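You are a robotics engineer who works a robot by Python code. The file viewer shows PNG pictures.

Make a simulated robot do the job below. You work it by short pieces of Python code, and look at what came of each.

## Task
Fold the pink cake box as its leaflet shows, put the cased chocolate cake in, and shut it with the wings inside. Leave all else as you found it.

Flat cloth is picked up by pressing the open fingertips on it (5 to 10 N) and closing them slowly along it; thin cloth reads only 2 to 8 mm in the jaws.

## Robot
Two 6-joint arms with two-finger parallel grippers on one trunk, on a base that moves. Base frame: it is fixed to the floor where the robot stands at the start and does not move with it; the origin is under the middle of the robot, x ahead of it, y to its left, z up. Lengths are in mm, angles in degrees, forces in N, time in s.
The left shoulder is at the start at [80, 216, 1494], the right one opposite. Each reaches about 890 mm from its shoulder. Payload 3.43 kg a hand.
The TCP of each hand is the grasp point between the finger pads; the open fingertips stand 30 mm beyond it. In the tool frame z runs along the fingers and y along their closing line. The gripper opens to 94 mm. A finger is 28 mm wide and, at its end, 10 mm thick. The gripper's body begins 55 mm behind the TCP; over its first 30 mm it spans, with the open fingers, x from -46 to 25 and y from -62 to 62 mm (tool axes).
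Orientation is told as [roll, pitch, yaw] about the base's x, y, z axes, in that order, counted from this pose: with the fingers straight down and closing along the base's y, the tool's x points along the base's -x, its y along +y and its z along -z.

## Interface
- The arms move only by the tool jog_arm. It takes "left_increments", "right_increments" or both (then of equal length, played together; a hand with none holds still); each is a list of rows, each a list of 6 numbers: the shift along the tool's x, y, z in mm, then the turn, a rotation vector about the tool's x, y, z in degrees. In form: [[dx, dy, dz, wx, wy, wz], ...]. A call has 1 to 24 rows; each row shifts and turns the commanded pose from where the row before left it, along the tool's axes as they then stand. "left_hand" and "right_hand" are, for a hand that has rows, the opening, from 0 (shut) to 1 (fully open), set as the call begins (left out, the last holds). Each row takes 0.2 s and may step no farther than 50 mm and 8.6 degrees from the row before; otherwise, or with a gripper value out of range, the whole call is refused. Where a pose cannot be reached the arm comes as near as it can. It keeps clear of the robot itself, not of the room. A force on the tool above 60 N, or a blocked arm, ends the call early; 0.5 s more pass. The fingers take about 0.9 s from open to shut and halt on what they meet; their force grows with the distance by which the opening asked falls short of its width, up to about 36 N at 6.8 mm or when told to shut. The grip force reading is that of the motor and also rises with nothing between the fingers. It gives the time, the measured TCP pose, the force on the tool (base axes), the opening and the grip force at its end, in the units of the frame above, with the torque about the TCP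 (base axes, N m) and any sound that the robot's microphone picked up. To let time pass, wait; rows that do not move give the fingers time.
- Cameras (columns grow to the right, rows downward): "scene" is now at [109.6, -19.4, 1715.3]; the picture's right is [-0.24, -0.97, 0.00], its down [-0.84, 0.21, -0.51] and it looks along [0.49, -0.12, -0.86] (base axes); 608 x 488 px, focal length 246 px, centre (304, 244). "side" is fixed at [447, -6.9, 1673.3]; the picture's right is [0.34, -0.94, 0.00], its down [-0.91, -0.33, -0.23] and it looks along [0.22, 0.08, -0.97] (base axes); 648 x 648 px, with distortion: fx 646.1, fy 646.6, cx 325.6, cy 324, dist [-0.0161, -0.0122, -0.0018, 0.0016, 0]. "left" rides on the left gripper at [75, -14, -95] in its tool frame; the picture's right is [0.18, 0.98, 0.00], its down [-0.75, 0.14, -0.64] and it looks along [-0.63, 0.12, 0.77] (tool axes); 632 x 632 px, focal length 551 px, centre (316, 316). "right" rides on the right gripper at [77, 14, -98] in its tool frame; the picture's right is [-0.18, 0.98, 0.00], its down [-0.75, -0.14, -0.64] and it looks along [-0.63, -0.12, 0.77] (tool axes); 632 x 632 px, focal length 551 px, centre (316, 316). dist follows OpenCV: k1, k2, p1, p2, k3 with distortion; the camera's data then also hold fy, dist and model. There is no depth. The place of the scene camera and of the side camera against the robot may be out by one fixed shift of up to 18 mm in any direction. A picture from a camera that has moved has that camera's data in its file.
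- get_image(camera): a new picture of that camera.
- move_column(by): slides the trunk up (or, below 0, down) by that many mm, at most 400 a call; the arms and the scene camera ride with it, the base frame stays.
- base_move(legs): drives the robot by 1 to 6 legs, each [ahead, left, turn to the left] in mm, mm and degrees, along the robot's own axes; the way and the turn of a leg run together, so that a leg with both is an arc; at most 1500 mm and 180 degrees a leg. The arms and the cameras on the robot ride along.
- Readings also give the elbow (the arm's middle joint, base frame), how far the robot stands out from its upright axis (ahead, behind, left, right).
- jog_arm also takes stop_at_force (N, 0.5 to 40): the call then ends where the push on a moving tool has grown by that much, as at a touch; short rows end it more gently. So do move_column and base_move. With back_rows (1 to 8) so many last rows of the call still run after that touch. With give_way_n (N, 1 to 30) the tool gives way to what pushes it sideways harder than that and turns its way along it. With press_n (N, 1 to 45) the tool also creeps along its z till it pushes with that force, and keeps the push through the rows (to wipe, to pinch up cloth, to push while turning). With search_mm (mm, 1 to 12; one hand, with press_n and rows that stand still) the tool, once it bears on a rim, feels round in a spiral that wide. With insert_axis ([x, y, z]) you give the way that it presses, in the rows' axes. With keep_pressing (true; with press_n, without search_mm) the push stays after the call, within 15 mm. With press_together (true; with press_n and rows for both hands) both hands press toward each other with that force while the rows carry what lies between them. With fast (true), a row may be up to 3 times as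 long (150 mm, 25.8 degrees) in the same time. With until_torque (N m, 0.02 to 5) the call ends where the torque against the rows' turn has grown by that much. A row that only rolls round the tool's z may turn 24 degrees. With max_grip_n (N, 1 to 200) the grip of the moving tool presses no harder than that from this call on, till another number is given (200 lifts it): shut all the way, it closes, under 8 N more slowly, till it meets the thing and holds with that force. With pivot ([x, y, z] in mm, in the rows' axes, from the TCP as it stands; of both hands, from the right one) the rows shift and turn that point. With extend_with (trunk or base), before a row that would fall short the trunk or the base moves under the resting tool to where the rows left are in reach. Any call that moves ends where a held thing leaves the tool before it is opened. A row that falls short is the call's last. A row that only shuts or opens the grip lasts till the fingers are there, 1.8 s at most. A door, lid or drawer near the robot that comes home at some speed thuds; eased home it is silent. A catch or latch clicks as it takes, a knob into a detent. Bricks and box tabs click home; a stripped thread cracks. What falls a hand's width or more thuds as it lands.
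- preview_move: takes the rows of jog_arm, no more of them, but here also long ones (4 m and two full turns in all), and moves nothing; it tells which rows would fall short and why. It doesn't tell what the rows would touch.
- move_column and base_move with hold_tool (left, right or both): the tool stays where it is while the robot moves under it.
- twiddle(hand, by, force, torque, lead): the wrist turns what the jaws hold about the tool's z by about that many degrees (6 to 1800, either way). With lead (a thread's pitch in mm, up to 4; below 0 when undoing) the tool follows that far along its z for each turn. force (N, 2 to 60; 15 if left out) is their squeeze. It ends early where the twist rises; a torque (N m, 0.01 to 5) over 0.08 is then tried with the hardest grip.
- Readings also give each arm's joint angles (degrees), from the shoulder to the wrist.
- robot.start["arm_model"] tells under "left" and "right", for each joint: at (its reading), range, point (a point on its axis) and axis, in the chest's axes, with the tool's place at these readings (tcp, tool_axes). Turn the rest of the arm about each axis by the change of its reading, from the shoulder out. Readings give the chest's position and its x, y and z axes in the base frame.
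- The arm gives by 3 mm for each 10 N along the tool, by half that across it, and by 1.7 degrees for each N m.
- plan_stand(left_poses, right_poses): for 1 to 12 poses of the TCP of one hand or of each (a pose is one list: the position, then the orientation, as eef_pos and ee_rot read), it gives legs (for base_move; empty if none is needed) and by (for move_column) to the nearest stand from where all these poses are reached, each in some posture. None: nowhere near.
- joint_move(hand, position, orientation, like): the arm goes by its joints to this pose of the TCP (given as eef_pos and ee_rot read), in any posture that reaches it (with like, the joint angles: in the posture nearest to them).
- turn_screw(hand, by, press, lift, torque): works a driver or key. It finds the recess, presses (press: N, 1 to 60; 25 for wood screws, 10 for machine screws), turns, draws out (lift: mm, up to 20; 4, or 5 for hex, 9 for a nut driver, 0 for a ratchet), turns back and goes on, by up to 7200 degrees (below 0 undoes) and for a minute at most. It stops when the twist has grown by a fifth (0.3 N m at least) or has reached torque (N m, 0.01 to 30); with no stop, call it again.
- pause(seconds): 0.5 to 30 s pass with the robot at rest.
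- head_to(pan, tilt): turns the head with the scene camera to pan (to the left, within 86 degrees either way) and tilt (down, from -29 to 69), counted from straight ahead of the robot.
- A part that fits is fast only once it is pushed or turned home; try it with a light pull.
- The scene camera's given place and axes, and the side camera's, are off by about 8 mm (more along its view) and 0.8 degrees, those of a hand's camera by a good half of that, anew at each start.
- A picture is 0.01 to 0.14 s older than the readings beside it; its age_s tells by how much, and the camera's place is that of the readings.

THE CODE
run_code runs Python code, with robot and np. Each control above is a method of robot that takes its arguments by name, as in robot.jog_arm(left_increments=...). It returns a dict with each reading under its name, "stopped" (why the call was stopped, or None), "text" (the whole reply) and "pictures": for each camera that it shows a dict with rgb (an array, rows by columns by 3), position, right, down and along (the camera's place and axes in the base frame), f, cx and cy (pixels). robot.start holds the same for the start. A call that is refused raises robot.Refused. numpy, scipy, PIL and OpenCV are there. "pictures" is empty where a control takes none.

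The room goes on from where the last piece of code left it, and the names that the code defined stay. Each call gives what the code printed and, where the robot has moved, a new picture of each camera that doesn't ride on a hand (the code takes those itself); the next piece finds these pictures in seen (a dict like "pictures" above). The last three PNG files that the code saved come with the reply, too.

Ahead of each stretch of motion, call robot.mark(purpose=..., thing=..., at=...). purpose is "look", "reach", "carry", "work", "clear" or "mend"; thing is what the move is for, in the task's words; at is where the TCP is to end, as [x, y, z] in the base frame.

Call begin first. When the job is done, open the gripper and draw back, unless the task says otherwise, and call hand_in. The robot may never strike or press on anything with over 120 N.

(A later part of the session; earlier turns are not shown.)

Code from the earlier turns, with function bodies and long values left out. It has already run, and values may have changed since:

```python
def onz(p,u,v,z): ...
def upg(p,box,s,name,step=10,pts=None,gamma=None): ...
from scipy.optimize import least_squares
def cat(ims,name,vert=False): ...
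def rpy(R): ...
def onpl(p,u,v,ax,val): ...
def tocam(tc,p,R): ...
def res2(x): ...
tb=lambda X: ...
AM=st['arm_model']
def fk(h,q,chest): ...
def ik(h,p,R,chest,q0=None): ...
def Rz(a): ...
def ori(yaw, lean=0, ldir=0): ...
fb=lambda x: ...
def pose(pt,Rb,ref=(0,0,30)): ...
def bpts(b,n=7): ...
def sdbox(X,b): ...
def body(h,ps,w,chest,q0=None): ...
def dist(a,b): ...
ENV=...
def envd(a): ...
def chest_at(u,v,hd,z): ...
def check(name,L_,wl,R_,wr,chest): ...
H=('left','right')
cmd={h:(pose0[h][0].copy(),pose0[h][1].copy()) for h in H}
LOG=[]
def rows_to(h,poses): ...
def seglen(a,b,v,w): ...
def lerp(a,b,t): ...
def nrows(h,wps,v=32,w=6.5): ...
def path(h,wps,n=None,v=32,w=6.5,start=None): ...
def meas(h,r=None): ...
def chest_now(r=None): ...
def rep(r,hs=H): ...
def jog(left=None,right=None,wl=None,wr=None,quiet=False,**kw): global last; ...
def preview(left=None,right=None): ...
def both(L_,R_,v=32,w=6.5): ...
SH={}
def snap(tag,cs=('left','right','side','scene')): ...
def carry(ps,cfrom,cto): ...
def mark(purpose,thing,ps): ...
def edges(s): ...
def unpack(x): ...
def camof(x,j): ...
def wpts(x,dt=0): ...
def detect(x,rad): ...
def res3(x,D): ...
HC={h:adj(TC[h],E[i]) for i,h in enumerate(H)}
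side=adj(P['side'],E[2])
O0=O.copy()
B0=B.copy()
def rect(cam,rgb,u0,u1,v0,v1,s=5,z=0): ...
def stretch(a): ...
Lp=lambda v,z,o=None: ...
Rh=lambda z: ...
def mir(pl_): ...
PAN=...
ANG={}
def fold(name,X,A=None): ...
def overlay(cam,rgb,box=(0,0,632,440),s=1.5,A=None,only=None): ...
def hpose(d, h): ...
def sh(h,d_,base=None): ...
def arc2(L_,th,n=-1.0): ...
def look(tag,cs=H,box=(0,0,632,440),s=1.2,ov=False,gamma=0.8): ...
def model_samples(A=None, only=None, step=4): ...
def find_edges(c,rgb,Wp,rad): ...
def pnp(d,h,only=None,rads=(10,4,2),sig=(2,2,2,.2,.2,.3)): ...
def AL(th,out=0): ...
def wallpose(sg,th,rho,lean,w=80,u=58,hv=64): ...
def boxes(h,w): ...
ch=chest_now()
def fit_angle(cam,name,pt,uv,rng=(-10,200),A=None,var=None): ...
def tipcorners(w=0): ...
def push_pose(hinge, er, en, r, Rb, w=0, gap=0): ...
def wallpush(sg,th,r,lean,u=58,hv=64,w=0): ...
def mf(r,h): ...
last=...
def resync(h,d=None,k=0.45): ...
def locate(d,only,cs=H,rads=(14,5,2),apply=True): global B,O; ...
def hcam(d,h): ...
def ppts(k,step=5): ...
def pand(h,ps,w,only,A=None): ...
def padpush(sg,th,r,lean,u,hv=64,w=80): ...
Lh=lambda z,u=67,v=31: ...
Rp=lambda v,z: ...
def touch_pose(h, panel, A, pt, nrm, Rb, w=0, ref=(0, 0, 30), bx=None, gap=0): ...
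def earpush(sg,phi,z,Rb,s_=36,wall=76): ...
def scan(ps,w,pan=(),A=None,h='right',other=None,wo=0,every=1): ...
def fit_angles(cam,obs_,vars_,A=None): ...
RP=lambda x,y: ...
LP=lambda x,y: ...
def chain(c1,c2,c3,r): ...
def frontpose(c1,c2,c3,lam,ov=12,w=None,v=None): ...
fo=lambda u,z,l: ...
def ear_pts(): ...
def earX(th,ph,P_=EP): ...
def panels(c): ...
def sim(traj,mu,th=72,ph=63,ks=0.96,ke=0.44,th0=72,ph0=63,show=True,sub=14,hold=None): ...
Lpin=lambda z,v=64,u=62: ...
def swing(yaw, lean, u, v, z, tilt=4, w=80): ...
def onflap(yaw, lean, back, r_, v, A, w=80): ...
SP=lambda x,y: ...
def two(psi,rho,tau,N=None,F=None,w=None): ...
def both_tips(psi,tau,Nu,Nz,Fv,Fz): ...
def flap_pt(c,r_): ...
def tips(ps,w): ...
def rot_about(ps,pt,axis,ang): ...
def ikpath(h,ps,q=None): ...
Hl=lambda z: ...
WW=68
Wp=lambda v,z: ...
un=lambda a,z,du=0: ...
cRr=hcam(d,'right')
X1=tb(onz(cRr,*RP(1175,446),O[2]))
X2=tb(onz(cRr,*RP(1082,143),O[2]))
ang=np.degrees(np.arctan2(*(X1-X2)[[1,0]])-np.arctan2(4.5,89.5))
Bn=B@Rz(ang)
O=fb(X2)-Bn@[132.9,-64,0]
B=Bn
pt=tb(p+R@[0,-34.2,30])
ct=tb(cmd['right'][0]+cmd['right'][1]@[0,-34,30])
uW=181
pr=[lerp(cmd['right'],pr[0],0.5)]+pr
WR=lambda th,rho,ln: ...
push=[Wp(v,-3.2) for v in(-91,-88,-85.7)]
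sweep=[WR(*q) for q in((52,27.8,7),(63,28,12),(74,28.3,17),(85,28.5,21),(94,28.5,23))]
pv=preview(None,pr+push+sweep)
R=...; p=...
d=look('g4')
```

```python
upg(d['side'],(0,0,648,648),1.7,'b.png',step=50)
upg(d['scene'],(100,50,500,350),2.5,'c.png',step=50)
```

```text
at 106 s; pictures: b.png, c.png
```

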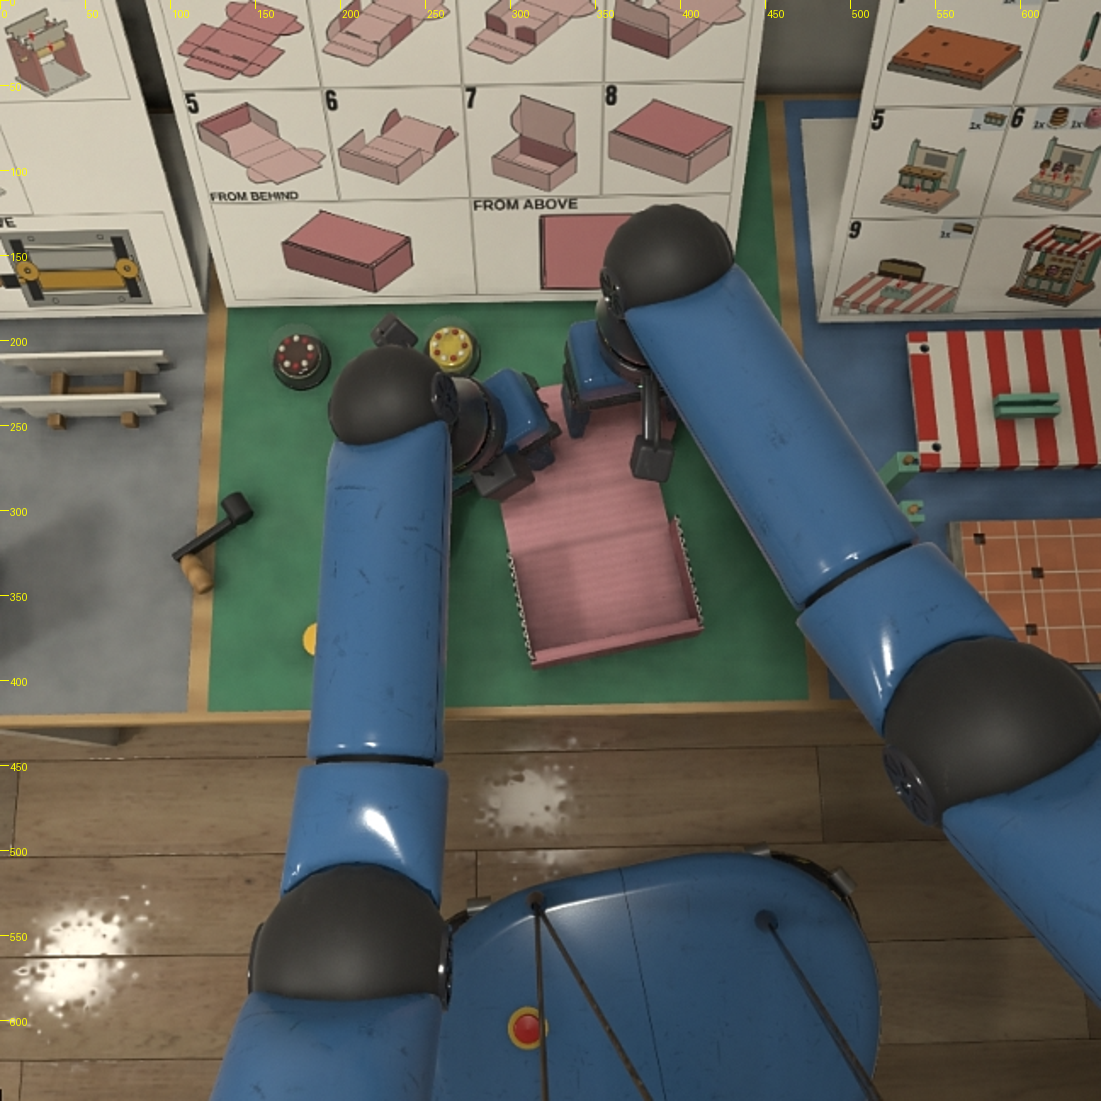

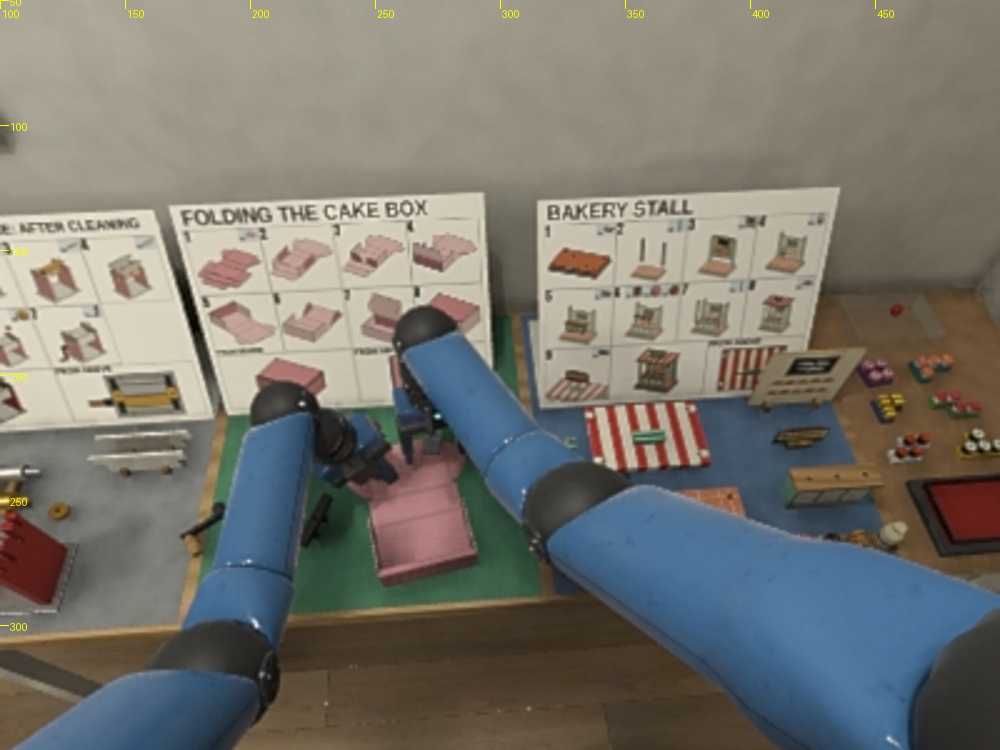

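```python
print(len(LOG))
def showlog(i):
    c,r=LOG[i]
    s=f"{i} t{r['time']:.1f}" if 'time' in r else str(i)
    for h in H:
        p,R=meas(h,r); s+=f" | {h[0]} cmd {tb(c[h][0]+30*c[h][1][:,2]).round(1)} act {tb(p+30*R[:,2]).round(1)} F {(np.array(r[h+'_force'])@B).round(1)}"
    print(s)
print([k for k in last.keys()])
for i in list(range(0,22))+list(range(len(LOG)-6,len(LOG))): showlog(i)
cl=tocam(HC['left'],*pnp(d,'left',only=['lid','wL','back'])); cr=tocam(HC['right'],*pnp(d,'right',only=['lid','back']))
cat([overlay(cl,d['left']['rgb'],(500,100,632,280),4.5,only=['lid','wR']),overlay(cr,d['right']['rgb'],(110,20,330,330),2.6,only=['lid','wR','back'])],'a.png')
```

```text
51
['stopped', 'text', 'clock', 'left_eef_pos', 'left_ee_rot', 'left_force', 'left_torque', 'left_opening', 'left_grip_force', 'left_joint angles', 'left_elbow', 'right_eef_pos', 'right_ee_rot', 'right_force', 'right_torque', 'right_opening', 'right_grip_force', 'right_joint angles', 'right_elbow', "right joints allow a turn about the tool's z of", 'trunk travel left (down, up)', 'robot x, y, heading', 'stands out', 'chest position', 'chest axes', 'head pan, tilt', 'pictures']
0 | l cmd [-51.5 106.5 161.2] act [-51.3 106.5 159.6] F [ 0.4 -0.1  0.3] | r cmd [-119.1   23.   166.6] act [-119.3   23.3  165.6] F [ 0.1 -0.1 -0.2]
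1 | l cmd [42.3 50.7 -2.8] act [41.4 50.2 -1.1] F [0.2 0.2 6.3] | r cmd [ 24.8 -50.5   1.8] act [ 23.7 -51.    7.4] F [-1.2 -1.   8.6]
2 | l cmd [42.3 47.6 -1.3] act [40.4 48.7 -1. ] F [0.8 1.9 1.7] | r cmd [ 24.8 -50.5  -1.6] act [ 23.6 -51.1   7.2] F [-1.5 -1.2 15.3]
3 | l cmd [42.1 39.7 20.9] act [41.2 39.9 19.6] F [ 0.1  0.6 -0.2] | r cmd [ 24.8 -50.5  -1.6] act [ 23.8 -51.1   7.2] F [-3.  -1.1 15.8]
4 | l cmd [42.1 41.7 -1.1] act [41.9 45.7 -1.1] F [-0.7 10.6  1.3] | r cmd [ 24.8 -50.5  -6.1] act [ 23.8 -51.    7.2] F [-3.8 -5.3 25.4]
5 | l cmd [42.1 39.8 11.2] act [42.5 44.2  9.3] F [ 1.1 10.6 -0.3] | r cmd [ 24.8 -50.5  -6.1] act [ 23.8 -51.1   7.2] F [-4.7 -4.5 24.9]
6 | l cmd [42.  33.9 24.6] act [40.6 35.8 24.9] F [0.  6.9 1.2] | r cmd [ 24.8 -50.5  -6.1] act [ 23.7 -51.2   7.2] F [-3.5 -3.8 24.4]
7 | l cmd [41.3  0.3 53.1] act [39.8 -0.2 54. ] F [1.5 2.4 1.6] | r cmd [ 24.8 -50.5  -6.1] act [ 23.8 -51.2   7.2] F [-4.3 -2.8 25. ]
8 | l cmd [41.7 21.9 66. ] act [41.3 21.8 66.3] F [-0.4  0.3 -0.2] | r cmd [ 24.8 -50.5  -6.1] act [ 23.9 -51.2   7.2] F [-2.2 -2.4 25.1]
9 | l cmd [42.2 42.5 30.3] act [41.7 41.9 29.1] F [0.6 2.2 0. ] | r cmd [ 24.8 -50.5  -6.1] act [ 23.9 -51.1   7.2] F [-4.3 -3.3 25.1]
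10 | l cmd [41.8 23.8 17. ] act [43.7 26.3 19.2] F [0.9 1.8 2.1] | r cmd [ 24.8 -50.5  -6.1] act [ 26. -53.   6.] F [0.5 0.  3.5]
11 | l cmd [45.7 66.4 22.5] act [44.9 66.5 23.5] F [-0.3 -0.5  1. ] | r cmd [ 25.3 -52.6   4.7] act [ 26. -53.   6.] F [ 0.2 -1.5  5.1]
12 | l cmd [47.9  2.4 -3. ] act [45.4  3.1  6.2] F [-3.6  1.9 21.7] | r cmd [  6.6 -82.5  -0.6] act [  7.7 -82.4   0.3] F [0.6 0.2 0.8]
13 | l cmd [47.9  2.4 -3. ] act [45.4  3.1  6.2] F [-4.3  1.2 21.5] | r cmd [  6.6 -81.8  -1.3] act [  6.1 -81.4  -1.4] F [-0.   1.1  2.8]
14 | l cmd [47.9  2.4 -3. ] act [45.4  3.   6.2] F [-3.6  4.3 21.7] | r cmd [  6.8 -74.8  -1.3] act [  7.3 -80.8  -2. ] F [  1.5 -10.    2.9]
15 | l cmd [47.9  2.4 -3. ] act [46.5  3.4  6.3] F [-3.   1.8 21.6] | r cmd [  7.  -67.   24.4] act [  7.  -67.9  23.4] F [ 0.1  0.2 -1.2]
16 | l cmd [47.9  2.4 -6.5] act [46.7  3.4  6.2] F [-5.5  2.8 27.7] | r cmd [ 24.6 -87.5  23.1] act [ 22.6 -88.5  22.3] F [ 0.5 -4.1  0.9]
17 | l cmd [47.9  2.4 -6.5] act [46.9  3.4  6.2] F [-5.2  2.6 27.5] | r cmd [ 26.6 -36.   32.7] act [ 26.2 -38.3  33.8] F [ 0.5 -3.1  2.7]
18 | l cmd [47.9  2.4 -6.5] act [47.1  3.3  6.2] F [-4.7  1.4 27.4] | r cmd [ -27.9 -101.9   44. ] act [ -27.9 -102.8   42.9] F [ 0.1 -0.6  0. ]
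19 | l cmd [47.9  2.4 -6.5] act [48.3  3.3  5.4] F [-3.7  1.5 26.9] | r cmd [ -8.4 -44.8  23. ] act [ -7.7 -45.7  21.9] F [-0.4 -0.2 -0.4]
20 | l cmd [47.9  2.4 -6.5] act [48.5  3.2  5.4] F [-5.5  1.  28.2] | r cmd [  -6.1 -108.4   20. ] act [  -6.4 -108.9   20.8] F [-0.1 -0.4  0.4]
21 | l cmd [47.9  2.4 -6.5] act [48.7  3.2  5.4] F [-4.   0.7 26.2] | r cmd [ -4.8 -38.8   4.5] act [ -5.9 -38.3   2.8] F [-0.7  0.6 -0.2]
45 | l cmd [172.   22.6  12.5] act [171.3  23.   11. ] F [1.1 0.  0.5] | r cmd [-21.9 -24.2   9. ] act [-19.9 -23.7  12.1] F [ 2.2 -0.8  8.3]
46 | l cmd [172.   22.6  12.5] act [169.6  22.8  12.3] F [ 0.1  0.  -0.9] | r cmd [-21.9 -24.2   5. ] act [-22.8 -23.2  10.9] F [-0.8 -1.7 14. ]
47 | l cmd [172.   22.6  12.5] act [169.4  23.1  12.7] F [ 0.5 -0.8 -0.4] | r cmd [-21.9 -24.2  -2. ] act [-21.8 -22.7   4.6] F [-2.5  0.9 18.5]
48 | l cmd [169.   24.   -7.5] act [168.3  22.7   1.1] F [-5.3  0.8 20.1] | r cmd [164.5 -63.4   0.3] act [161.9 -62.   -0.6] F [-0.   0.1 -0.4]
49 | l cmd [169.  24. -11.] act [168.5  22.7   0.7] F [-5.3  2.9 26.2] | r cmd [181.  -51.7  -1.4] act [180.9 -57.4  -0.4] F [ 1.5 -9.   2.8]
50 | l cmd [169.  24. -11.] act [168.5  22.5   0.7] F [-6.3 -0.5 26.1] | r cmd [181.  -45.2  18.8] act [180.5 -46.6  16.7] F [-0.2  0.  -0.4]
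left pnp n 53 res 0.36 shift [0.51 2.49 2.47] [ 0.4  -0.08 -0.06]
right pnp n 24 res 0.12 shift [-0.95  0.87  2.2 ] [0.05 0.01 0.13]
at 106 s; pictures: a.png
```

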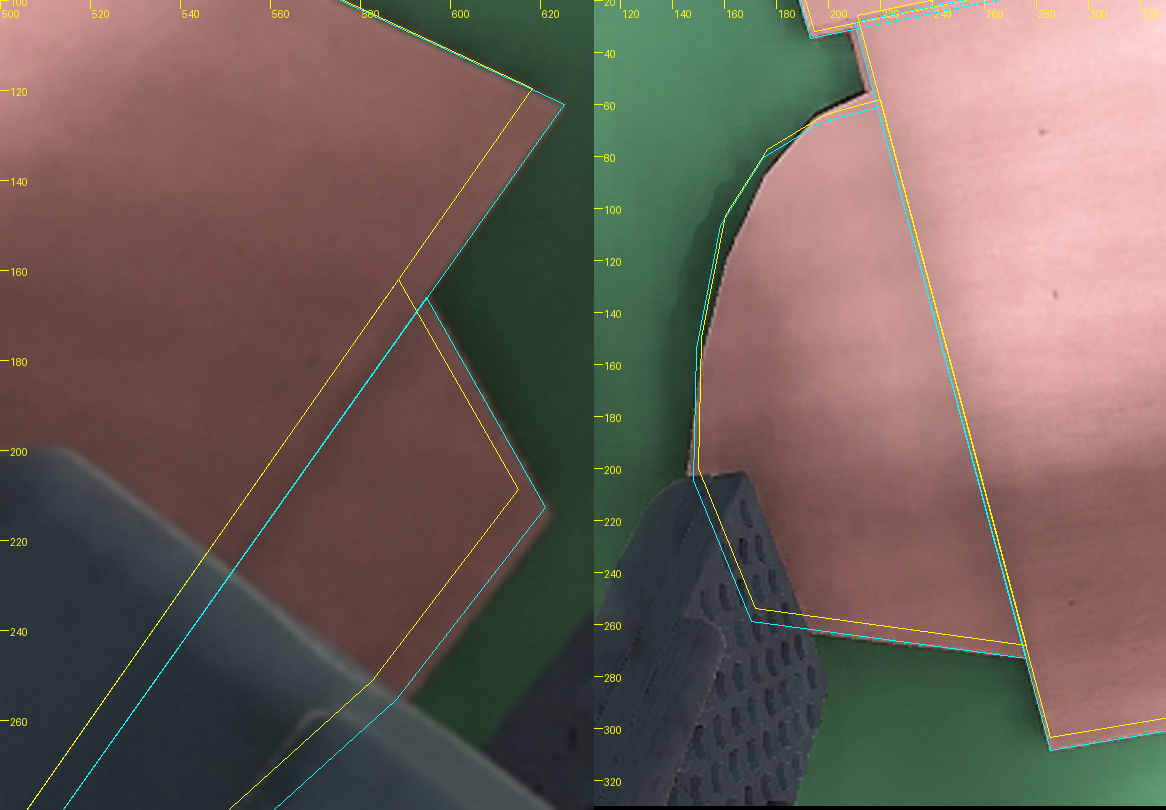

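```python
for i,h,sg in((2,'left',1),(4,'left',1),(5,'left',1),(6,'left',1),(13,'right',-1),(14,'right',-1),(48,'right',-1),(49,'right',-1),(50,'right',-1)):
    c,r=LOG[i]; p,R=meas(h,r); w=r[h+'_opening']
    ln=lambda R:(round(np.degrees(np.arcsin(-sg*R[2,1])),2),round(np.degrees(np.arcsin(R[2,0])),2))
    zs=[round((p+R@np.array([0,y,30.]))[2]-O[2],1) for y in (sg*(w/2+10),sg*w/2,-sg*w/2,-sg*(w/2+10))]
    print(i,h,'w',w,'lean cmd',ln(c[h][1]),'act',ln(R),'z outer back,pad | inner pad,back',zs,'F',(np.array(r[h+'_force'])@R).round(1),'T',(np.array(r[h+'_torque'])@R).round(3))
print(SH.keys())
print(PAN['wR'])
```

```text
2 left w 80.3 lean cmd (np.float64(2.5), np.float64(0.0)) act (np.float64(2.1), np.float64(-0.1)) z outer back,pad | inner pad,back [np.float64(-2.8), np.float64(-2.4), np.float64(0.5), np.float64(0.9)] F [-0.8  1.8 -1.8] T [-0.2   0.01  0.09]
4 left w 81.4 lean cmd (np.float64(2.7), np.float64(0.0)) act (np.float64(2.0), np.float64(0.0)) z outer back,pad | inner pad,back [np.float64(-2.8), np.float64(-2.5), np.float64(0.4), np.float64(0.7)] F [ 0.9 10.5 -1.7] T [-0.38  0.03 -0.  ]
5 left w 81.4 lean cmd (np.float64(2.7), np.float64(0.0)) act (np.float64(2.1), np.float64(-0.1)) z outer back,pad | inner pad,back [np.float64(7.5), np.float64(7.8), np.float64(10.8), np.float64(11.2)] F [-0.9 10.6 -0.1] T [-0.35 -0.02  0.02]
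6 left w 80.8 lean cmd (np.float64(2.7), np.float64(0.0)) act (np.float64(2.1), np.float64(-0.1)) z outer back,pad | inner pad,back [np.float64(23.1), np.float64(23.5), np.float64(26.4), np.float64(26.8)] F [ 0.1  6.9 -1.5] T [-0.32 -0.    0.08]
13 right w 79.7 lean cmd (np.float64(2.7), np.float64(0.0)) act (np.float64(2.6), np.float64(0.0)) z outer back,pad | inner pad,back [np.float64(-3.6), np.float64(-3.2), np.float64(0.5), np.float64(0.9)] F [ 0.1  1.2 -2.7] T [ 0.12  0.01 -0.01]
14 right w 80.3 lean cmd (np.float64(2.7), np.float64(0.0)) act (np.float64(1.8), np.float64(-0.1)) z outer back,pad | inner pad,back [np.float64(-3.5), np.float64(-3.2), np.float64(-0.7), np.float64(-0.4)] F [-1.8 -9.8 -3.2] T [ 0.36 -0.01 -0.05]
48 right w 67.9 lean cmd (np.float64(3.1), np.float64(0.0)) act (np.float64(3.1), np.float64(0.0)) z outer back,pad | inner pad,back [np.float64(-3.0), np.float64(-2.5), np.float64(1.2), np.float64(1.7)] F [0.  0.1 0.4] T [ 0.01 -0.01 -0.04]
49 right w 69.3 lean cmd (np.float64(3.1), np.float64(0.0)) act (np.float64(2.4), np.float64(-0.1)) z outer back,pad | inner pad,back [np.float64(-2.2), np.float64(-1.8), np.float64(1.1), np.float64(1.5)] F [-1.5 -8.9 -3.2] T [ 0.4  -0.03 -0.01]
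50 right w 68.1 lean cmd (np.float64(3.1), np.float64(0.0)) act (np.float64(3.2), np.float64(0.0)) z outer back,pad | inner pad,back [np.float64(14.2), np.float64(14.8), np.float64(18.6), np.float64(19.1)] F [ 0.2 -0.   0.4] T [ 0.02 -0.01 -0.02]
dict_keys(['a1', 'a2', 'a3', 'a0', 'b1', 'b2', 'b3', 'b4', 'b5', 'b6', 'b7', 'b8', 'b9', 'b10', 'b11', 'c1', 'c2', 'c3', 'c4', 'c5', 'd0', 'd1', 'd2', 'd3', 'd4', 'e0', 'e1', 'e2', 'e3', 'e4', 'e5', 'e6', 'f1', 'f2', 'f3', 'f4', 'f5', 'f6', 'f7', 'f8', 'f9', 'f10', 'g1', 'g2', 'g3', 'g4'])
('lid', (0, -59.5), (-1, 0), [(207.1, -59.5), (194.7, -91.5), (175, -91.5), (160, -85.5), (148, -78.5), (142.5, -72), (140.4, -65.3), (140, -59.5)])
at 106 s; pictures: none, as the robot has not moved
```

```python
oW=ori(0,4.2,-90); uW=183
mark('mend','right wing of the pink cake box',Wp(-82.5,-5.5))
ps=path('right',[Wp(-96,8),Wp(-96,-2)],n=4)+[Wp(-96,-5.5),Wp(-95,-5.5),Wp(-90,-5.5),Wp(-85.5,-5.5),Wp(-82.5,-5.5)]
r=jog(right=ps)
d=look('g5')
def tipz(h,sg,ps=None):
    p,R=ps or meas(h); w=last[h+'_opening']
    print('lean',round(np.degrees(np.arcsin(-sg*R[2,1])),2),[tb(p+R@np.array([0,y,30.])).round(1) for y in (sg*(w/2+10),sg*w/2,-sg*w/2)],'F',(np.array(last[h+'_force'])@R).round(1),'T',(np.array(last[h+'_torque'])@R).round(3))
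tipz('right',-1)
pr=pnp(d,'right',only=['lid','back']); tipz('right',-1,pr)
```

```text
left tip [168.6  22.5   0.8] meas-cmd [-0.7 -1.5 11.8] [ 0.2 -0.5  0.1] F [-3.7  5.1 24.8] T [ 0.04  0.1  -0.04] w 0.0 g 25.1
right tip [183.5 -57.5  -1.2] meas-cmd [ 0.5 -8.2  1.9] [-1.5  0.  -0.1] F [ -1.4 -14.1   6.5] T [-0.74  0.06 -0.02] w 69.6 g 7.1
  t 108.2 stopped None ["right joints allow a turn about the tool's z of: [160.0, -180.0]"]
lean 2.7 [array([ 183.4, -102.3,   -3.3]), array([183.4, -92.3,  -2.8]), array([183.5, -22.8,   0.5])] F [  1.4 -13.7  -7.2] T [0.74 0.06 0.02]
right pnp n 17 res 0.17 shift [-0.87  1.25  2.54] [0.05 0.   0.18]
lean 2.77 [array([ 182.8, -100.7,   -0.7]), array([182.8, -90.7,  -0.2]), array([182.7, -21.2,   3.1])] F [  1.4 -13.7  -7.2] T [0.74 0.06 0.02]
at 108 s; pictures: scene, side, a.png
```

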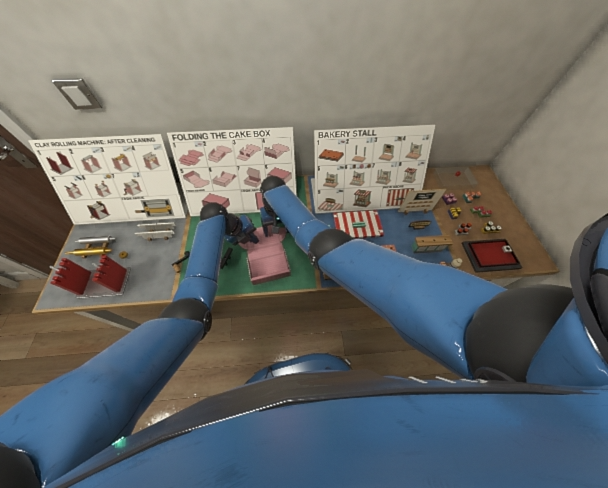

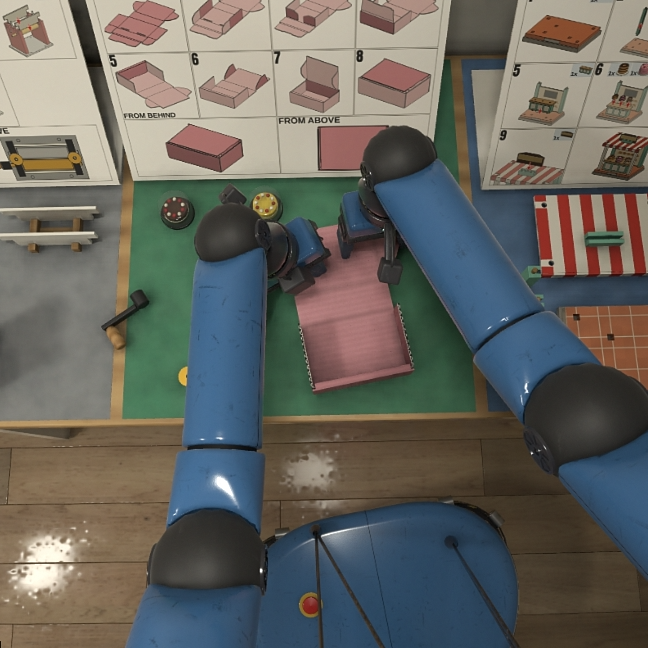

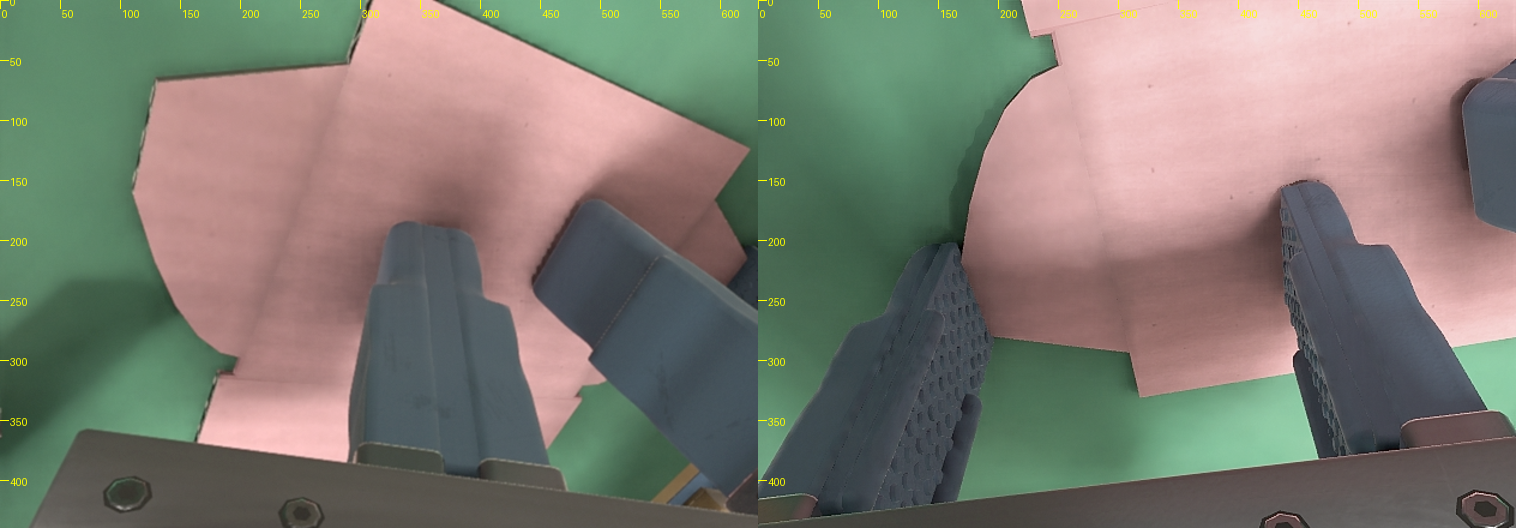

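```python
mark('work','right wing of the pink cake box',WR(30,23.5,4.2))
r=jog(right=[WR(t,23.5,4.2) for t in (-4,3,11,20,30)])
d=look('g6'); tipz('right',-1)
```

```text
left tip [168.7  22.7   0.7] meas-cmd [-0.5 -1.4 11.7] [ 0.2 -0.4  0.2] F [-5.1  2.7 25.6] T [-0.02  0.18 -0.01] w 0.0 g 25.6
right tip [182.9 -54.1  12.1] meas-cmd [-0.2 -7.5 -0.6] [-1.2 -0.1 -0. ] F [  0.6 -14.    4. ] T [-0.53 -0.01  0.02] w 70.0 g 7.1
  t 109.5 stopped None ["right joints allow a turn about the tool's z of: [150.0, -180.0]"]
lean 3.0 [array([182.9, -99. ,   9.7]), array([182.9, -89. ,  10.2]), array([182.9, -19.1,  13.9])] F [ -0.6 -13.8  -4.7] T [ 0.53 -0.01 -0.02]
at 109 s; pictures: scene, side, a.png
```

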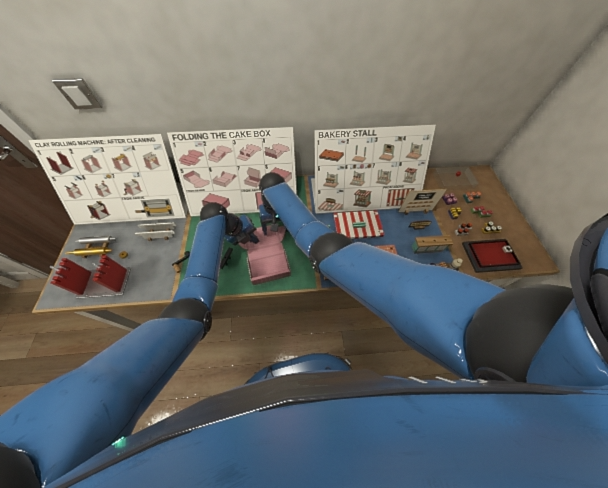

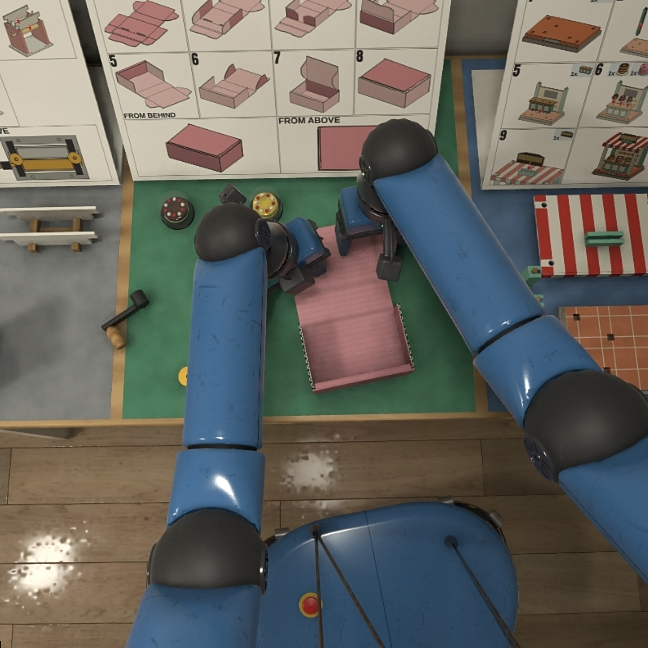

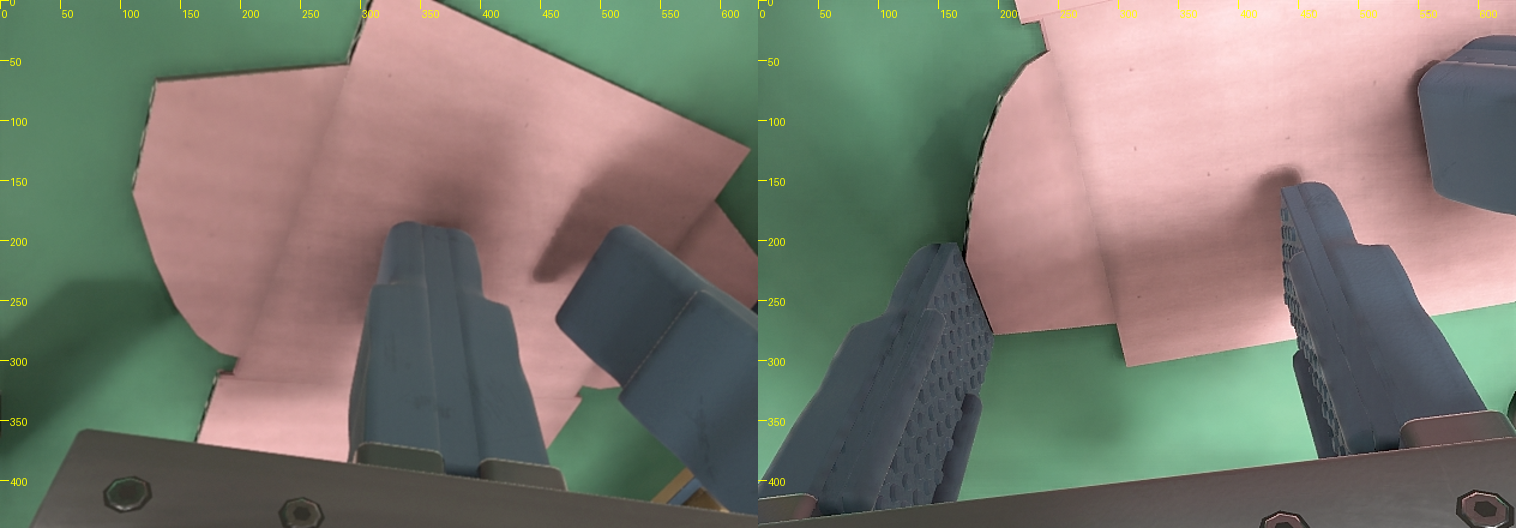

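```python
e1=WR(60,26.5,5)
mark('work','right wing of the pink cake box',e1)
r=jog(right=[WR(37,24.5,4.4),WR(46,25.5,4.7),WR(54,26,5),e1],quiet=True); tipz('right',-1)
if abs((np.array(r['right_force'])@B)[1])>1.5:
    e2=sh('right',(0,0,1.0))
    r=jog(right=[e2]*4,wr=44); tipz('right',-1)
d=look('g7')
```

```text
lean 4.7 [array([183.2, -84.6,  21.5]), array([183.1, -74.6,  22.3]), array([182.9,  -6.4,  27.9])] F [ 0.5 -2.5 -1.6] T [0.13 0.01 0.01]
left tip [168.7  22.7   0.7] meas-cmd [-0.4 -1.2 11.7] [-0.1 -0.2  0.1] F [-5.7  2.  24.6] T [-0.07  0.15 -0.02] w 0.0 g 25.4
right tip [182.8 -40.7  23.8] meas-cmd [-0.2 -1.6 -1.6] [-0.3  0.1  0. ] F [ 0.7 -2.5 -0.9] T [-0.1   0.01 -0.02] w 44.6 g 1.6
  t 111.6 stopped None ['left_mean force: [-5.86, -1.28, 25.59]', 'right_mean force: [1.66, -2.09, 0.38]', "right joints allow a turn about the tool's z of: [150.0, -180.0]"]
lean 4.7 [array([182.8, -72.9,  21.2]), array([182.8, -62.9,  22. ]), array([182.8, -18.5,  25.6])] F [-0.7 -2.6  0.7] T [0.1  0.01 0.02]
at 112 s; pictures: scene, side, a.png
```

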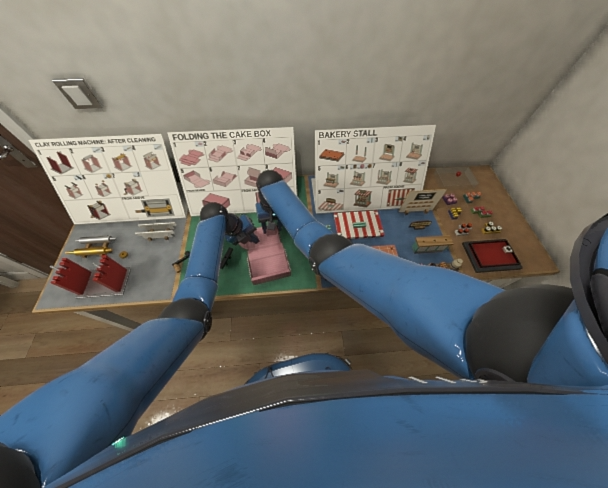

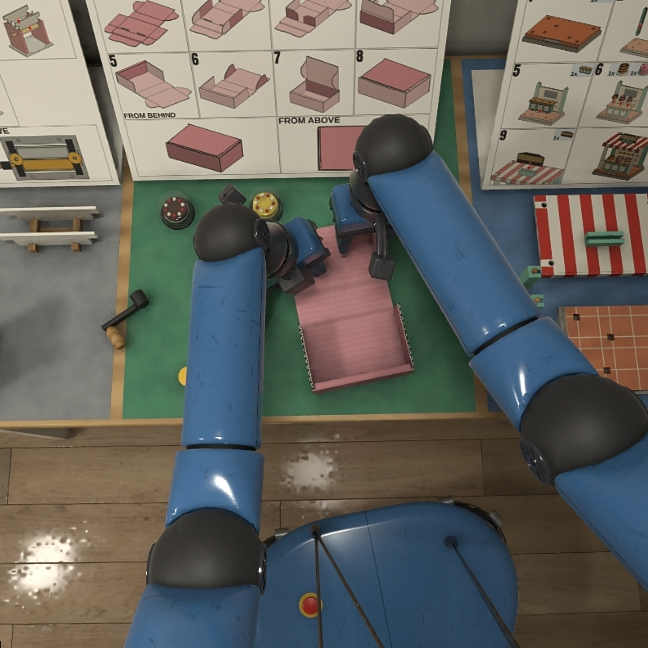

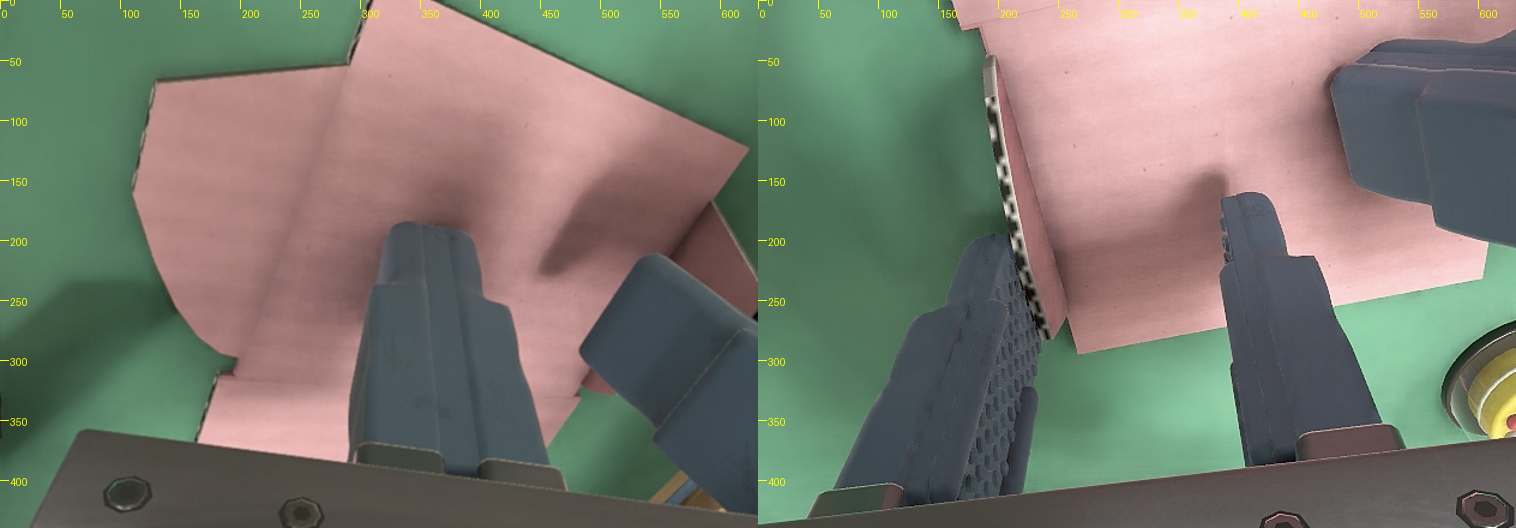

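```python
print(last['left_joint angles'],last['right_joint angles'],last['chest position'],ch)
print(np.array(AM['left']['range']))
YL=-180
def WL(v,z,ln=4.2,w=68,u=183,yaw=None): return pose((u,v,z),ori(YL if yaw is None else yaw,ln,90),(0,-w/2,30))
def WLa(th,rho,ln=4.2): return WL(59.5+rho*np.cos(np.radians(th)),-1.5+rho*np.sin(np.radians(th)),ln)
pinL=pose((183,59.5,13),ori(YL,0,0))
for yaw,ln,ld in((0,24,-90),(0,30,-120),(15,30,-120),(15,30,-105),(30,30,-135),(0,32,-90)):
    Rh=pose((175,-22,0),ori(yaw,ln,ld))
    print(yaw,ln,ld)
    check(' start',WL(96,-3),68,Rh,0,ch); check(' 60',WLa(60,26.5,5),68,Rh,0,ch)
ikpath('left',[rot_about(pinL,(88,0,-1.5),(0,-1,0),a) for a in range(0,91,10)])
```

```text
[-10.9, 27.6, 0.0, 58.4, 22.1, -76.0, -157.6] [-16.2, 39.1, 0.0, 46.3, 4.6, -84.5, 14.3] [196.7, -233.0, 1398.0] (array([ 196.5, -232.1, 1400.6]), array([[ 0.86, -0.51, -0.  ],
       [ 0.51,  0.86, -0.  ],
       [ 0.  , -0.  ,  1.  ]]))
[[-107.  107.]
 [ -66.  124.]
 [   0.    0.]
 [   2.  147.]
 [-164.  164.]
 [-115.  115.]
 [-172.  172.]]
0 24 -90
 start: gap 30 | L ('bar1', 20) low 81 q [ -14.   38.   44.    4.  -81. -165.] e0 m7 | R ('posts', 62) low 57 q [-11.  36.  43.  24. -77.   4.] e0 m38
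 60: gap 7 | L ('bar1', 37) low 105 q [ -16.   38.   48.    5.  -85. -163.] e0 m9 | R ('posts', 62) low 57 q [-11.  36.  43.  24. -77.   4.] e0 m38
0 30 -120
 start: gap 30 | L ('bar1', 20) low 81 q [ -14.   38.   44.    4.  -81. -165.] e0 m7 | R ('posts', 26) low 45 q [-11.  23.  63.  25. -68.   4.] e0 m47
 60: gap 11 | L ('bar1', 37) low 105 q [ -16.   38.   48.    5.  -85. -163.] e0 m9 | R ('posts', 26) low 45 q [-11.  23.  63.  25. -68.   4.] e0 m47
15 30 -120
 start: gap 29 | L ('bar1', 20) low 81 q [ -14.   38.   44.    4.  -81. -165.] e0 m7 | R ('posts', 26) low 47 q [-11.  23.  63.  25. -68. -11.] e0 m47
 60: gap 9 | L ('bar1', 37) low 105 q [ -16.   38.   48.    5.  -85. -163.] e0 m9 | R ('posts', 26) low 47 q [-11.  23.  63.  25. -68. -11.] e0 m47
15 30 -105
 start: gap 29 | L ('bar1', 20) low 81 q [ -14.   38.   44.    4.  -81. -165.] e0 m7 | R ('posts', 35) low 45 q [ -9.  29.  54.  29. -73. -14.] e0 m42
 60: gap 12 | L ('bar1', 37) low 105 q [ -16.   38.   48.    5.  -85. -163.] e0 m9 | R ('posts', 35) low 45 q [ -9.  29.  54.  29. -73. -14.] e0 m42
30 30 -135
 start: gap 26 | L ('bar1', 20) low 81 q [ -14.   38.   44.    4.  -81. -165.] e0 m7 | R ('posts', 28) low 54 q [-14.  19.  69.  18. -64. -22.] e0 m51
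 60: gap 8 | L ('bar1', 37) low 105 q [ -16.   38.   48.    5.  -85. -163.] e0 m9 | R ('posts', 28) low 54 q [-14.  19.  69.  18. -64. -22.] e0 m51
0 32 -90
 start: gap 31 | L ('bar1', 20) low 81 q [ -14.   38.   44.    4.  -81. -165.] e0 m7 | R ('posts', 42) low 46 q [ -8.  37.  39.  33. -75.  -2.] e0 m37
 60: gap 18 | L ('bar1', 37) low 105 q [ -16.   38.   48.    5.  -85. -163.] e0 m9 | R ('posts', 42) low 46 q [ -8.  37.  39.  33. -75.  -2.] e0 m37
[ -16.   38.   46.    0.  -84. -163.] e 0 m 9
[ -17.   28.   65.   -3.  -84. -161.] e 0 m 11
[ -19.   20.   79.   -7.  -80. -160.] e 0 m 12
[ -21.   13.   89.  -11.  -74. -157.] e 0 m 15
[ -24.    6.   95.  -17.  -66. -153.] e 0 m 19
[ -26.    0.   99.  -26.  -56. -146.] e 0 m 26
[ -30.   -5.  100.  -38.  -46. -134.] e 0 m 38
[ -33.   -9.   98.  -58.  -39. -115.] e 0 m 49
[-36. -12.  94. -84. -37. -90.] e 0 m 53
[ -39.  -12.   86. -108.  -43.  -66.] e 0 m 54
at 112 s; pictures: none, as the robot has not moved
```

```python
oRh=ori(0,28,-95); Rh=lambda z:pose((178,-29,z),oRh)
mark('reach','left wing of the pink cake box',WL(96,-5))
L1=[sh('left',(0,1,14)),lerp(sh('left',(3,6,28)),WL(96,16),0.12)]
R1=[sh('right',(0,-7,5)),sh('right',(0,-12,16))]
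L2=path('left',[WL(97,14),WL(96.5,3)],n=7,start=L1[-1])+[WL(96.5,-1),WL(96.5,-5)]
R2=path('right',[pose((180,-38,36),ori(0,22,-95)),Rh(18),Rh(6)],n=7,start=R1[-1])+[Rh(-1),Rh(-7)]
for i,(a,b) in enumerate(zip(L1+L2,R1+R2)): check(str(i),a,0 if i<2 else 68,b,44 if i<5 else 0,ch)
```

```text
0: gap 20 | L ('bar1', 34) low 60 q [ -11.   28.   58.   22.  -76. -158.] e0 m14 | R ('lemon', 82) low 111 q [-15.  38.  49.   5. -86.  14.] e0 m29
1: gap 27 | L ('bar1', 51) low 77 q [ -11.   29.   60.   20.  -80. -158.] e0 m14 | R ('lemon', 87) low 122 q [-15.  37.  52.   5. -89.  14.] e0 m26
2: gap 14 | L ('bar1', 19) low 79 q [ -11.   29.   59.   18.  -81. -159.] e0 m13 | R ('lemon', 86) low 119 q [-14.  37.  53.   7. -88.  13.] e0 m27
3: gap 16 | L ('bar1', 18) low 83 q [ -11.   31.   57.   16.  -82. -160.] e0 m12 | R ('posts', 84) low 112 q [-13.  36.  54.  11. -87.  11.] e0 m28
4: gap 17 | L ('bar1', 19) low 87 q [ -12.   32.   56.   13.  -83. -161.] e0 m11 | R ('posts', 76) low 106 q [-12.  35.  55.  15. -86.  10.] e0 m29
5: gap 39 | L ('bar1', 20) low 91 q [ -13.   34.   54.   10.  -84. -163.] e0 m9 | R ('posts', 69) low 99 q [-10.  34.  56.  19. -85.   8.] e0 m30
6: gap 40 | L ('bar1', 21) low 94 q [ -13.   35.   51.    7.  -84. -164.] e0 m8 | R ('posts', 62) low 86 q [ -9.  33.  54.  24. -82.   6.] e0 m33
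7: gap 39 | L ('bar1', 22) low 96 q [ -14.   37.   49.    4.  -85. -165.] e0 m7 | R ('posts', 53) low 67 q [ -8.  33.  50.  28. -79.   3.] e0 m36
8: gap 38 | L ('bar1', 20) low 87 q [ -14.   37.   46.    4.  -82. -165.] e0 m7 | R ('posts', 49) low 57 q [ -8.  34.  47.  28. -77.   1.] e0 m38
9: gap 38 | L ('bar1', 20) low 83 q [ -14.   38.   45.    4.  -81. -165.] e0 m7 | R ('posts', 46) low 50 q [ -8.  34.  45.  28. -75.   1.] e0 m40
10: gap 38 | L ('bar1', 20) low 79 q [ -14.   38.   43.    4.  -80. -165.] e0 m7 | R ('posts', 43) low 44 q [ -8.  35.  43.  29. -74.  -0.] e0 m41
at 112 s; pictures: none, as the robot has not moved
```

```python
L1=[sh('left',(0,1,16)),lerp(sh('left',(3,6,35)),WL(96,16),0.12)]
L2=path('left',[WL(97,14),WL(96.5,3)],n=7,start=L1[-1])+[WL(96.5,-1),WL(96.5,-5)]
r=jog(L1,R1,quiet=True)
r=jog(L2,R2,wl=68,wr=0)
d=look('g8'); tipz('left',-1)
```

```text
left tip [181.4  61.    2.2] meas-cmd [-1.8 -2.   4.7] [ 0.7 -0.3 -0.1] F [3.1 0.4 7.2] T [ 0.31 -0.05 -0.03] w 68.1 g 0.1
right tip [180.3 -30.4   2.9] meas-cmd [ 2.3 -1.6  9.8] [ 0.4 -0.2  0.3] F [-6.4 -1.1 24.3] T [0.12 0.27 0.05] w 0.0 g 25.1
  t 114.9 stopped None ["left joints allow a turn about the tool's z of: [0.0, -330.0]", "right joints allow a turn about the tool's z of: [170.0, -170.0]"]
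lean 3.5 [array([181.5, 105. ,  -0.5]), array([181.4,  95. ,   0.1]), array([181.3,  27. ,   4.2])] F [ 3.1 -0.  -7.2] T [0.31 0.05 0.04]
at 115 s; pictures: scene, side, a.png
```

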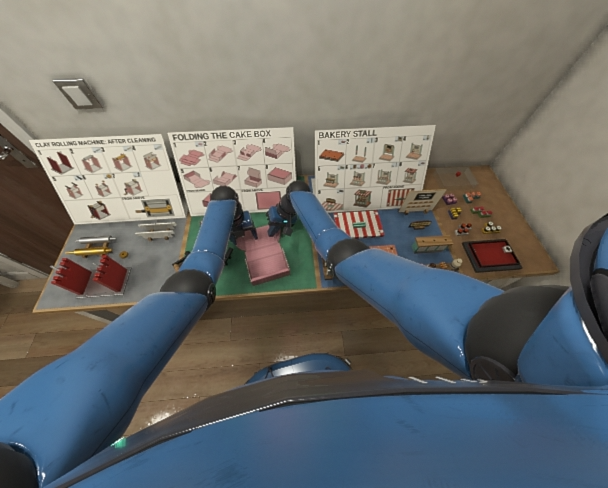

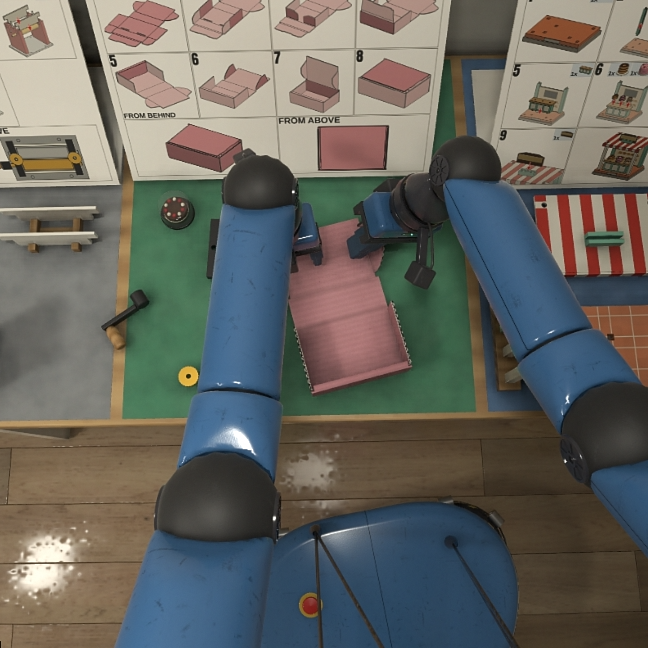

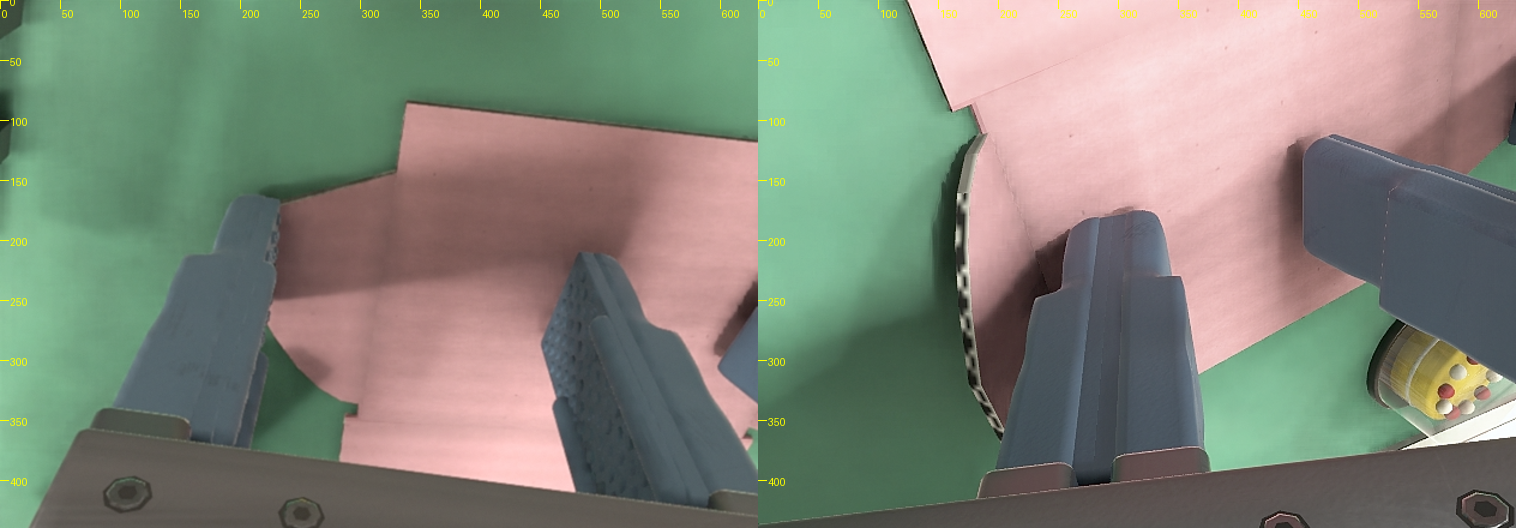

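```python
cl=hcam(d,'left'); cr=hcam(d,'right')
print(tb(onz(cl,*LP(407,102),O[2])),'should be 222.4,59.5', tb(onz(cl,*LP(397,174),O[2])),'207,59.5',tb(onz(cl,*LP(344,418),O[2])),'132,64')
print(tb(onz(cr,*RP(953,110),O[2])),'132,-64')
Oprev,Bprev=O.copy(),B.copy()
A_=np.array([[222.4,59.5],[207.1,59.5],[132.3,64],[132.3,-64]]); M_=np.array([tb(onz(cl,*LP(407,102),O[2])),tb(onz(cl,*LP(397,174),O[2])),tb(onz(cl,*LP(344,418),O[2])),tb(onz(cr,*RP(953,110),O[2]))])[:,:2]
s=least_squares(lambda e:(A_@Rz(e[2])[:2,:2].T+e[:2]-M_).ravel(),[0,0,0]); print(s.x,s.fun.round(1))
O=O+B@[s.x[0],s.x[1],0]; B=B@Rz(s.x[2])
cams=locate(d,['lid','back'],rads=(10,4,2))
print(tb(Oprev),np.degrees(np.arctan2(B[1,0],B[0,0])))
cat([overlay(cams[h],d[h]['rgb'],(0,0,632,440),1.2,A=dict(ANG,wR=48)) for h in H],'a.png')
overlay(side,d['side']['rgb'],(250,190,450,420),4,A=dict(ANG,wR=48)).save('b.png')
tipz('left',-1)
```

```text
[218.43  72.79   0.  ] should be 222.4,59.5 [203.14  71.81   0.  ] 207,59.5 [129.    72.59   0.  ] 132,64
[137.29 -54.32   0.  ] 132,-64
[0.58 0.42 3.5 ] [ 0.5  0.6  0.5  0.7 -0.3 -0.2 -0.7 -1.1]
locate n [27, 18] res 0.17 move [-0.35  0.89 -0.26] cam [ 0.5  1.   1.1 -0.5 -1.  -0.3]
[-0.25 -1.28  0.  ] 35.04591790425973
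lean 3.5 [array([186.9,  93.2,  -0.5]), array([186.3,  83.3,   0.1]), array([182.3,  15.4,   4.2])] F [ 3.1 -0.  -7.2] T [0.31 0.05 0.04]
at 115 s; pictures: a.png, b.png
```

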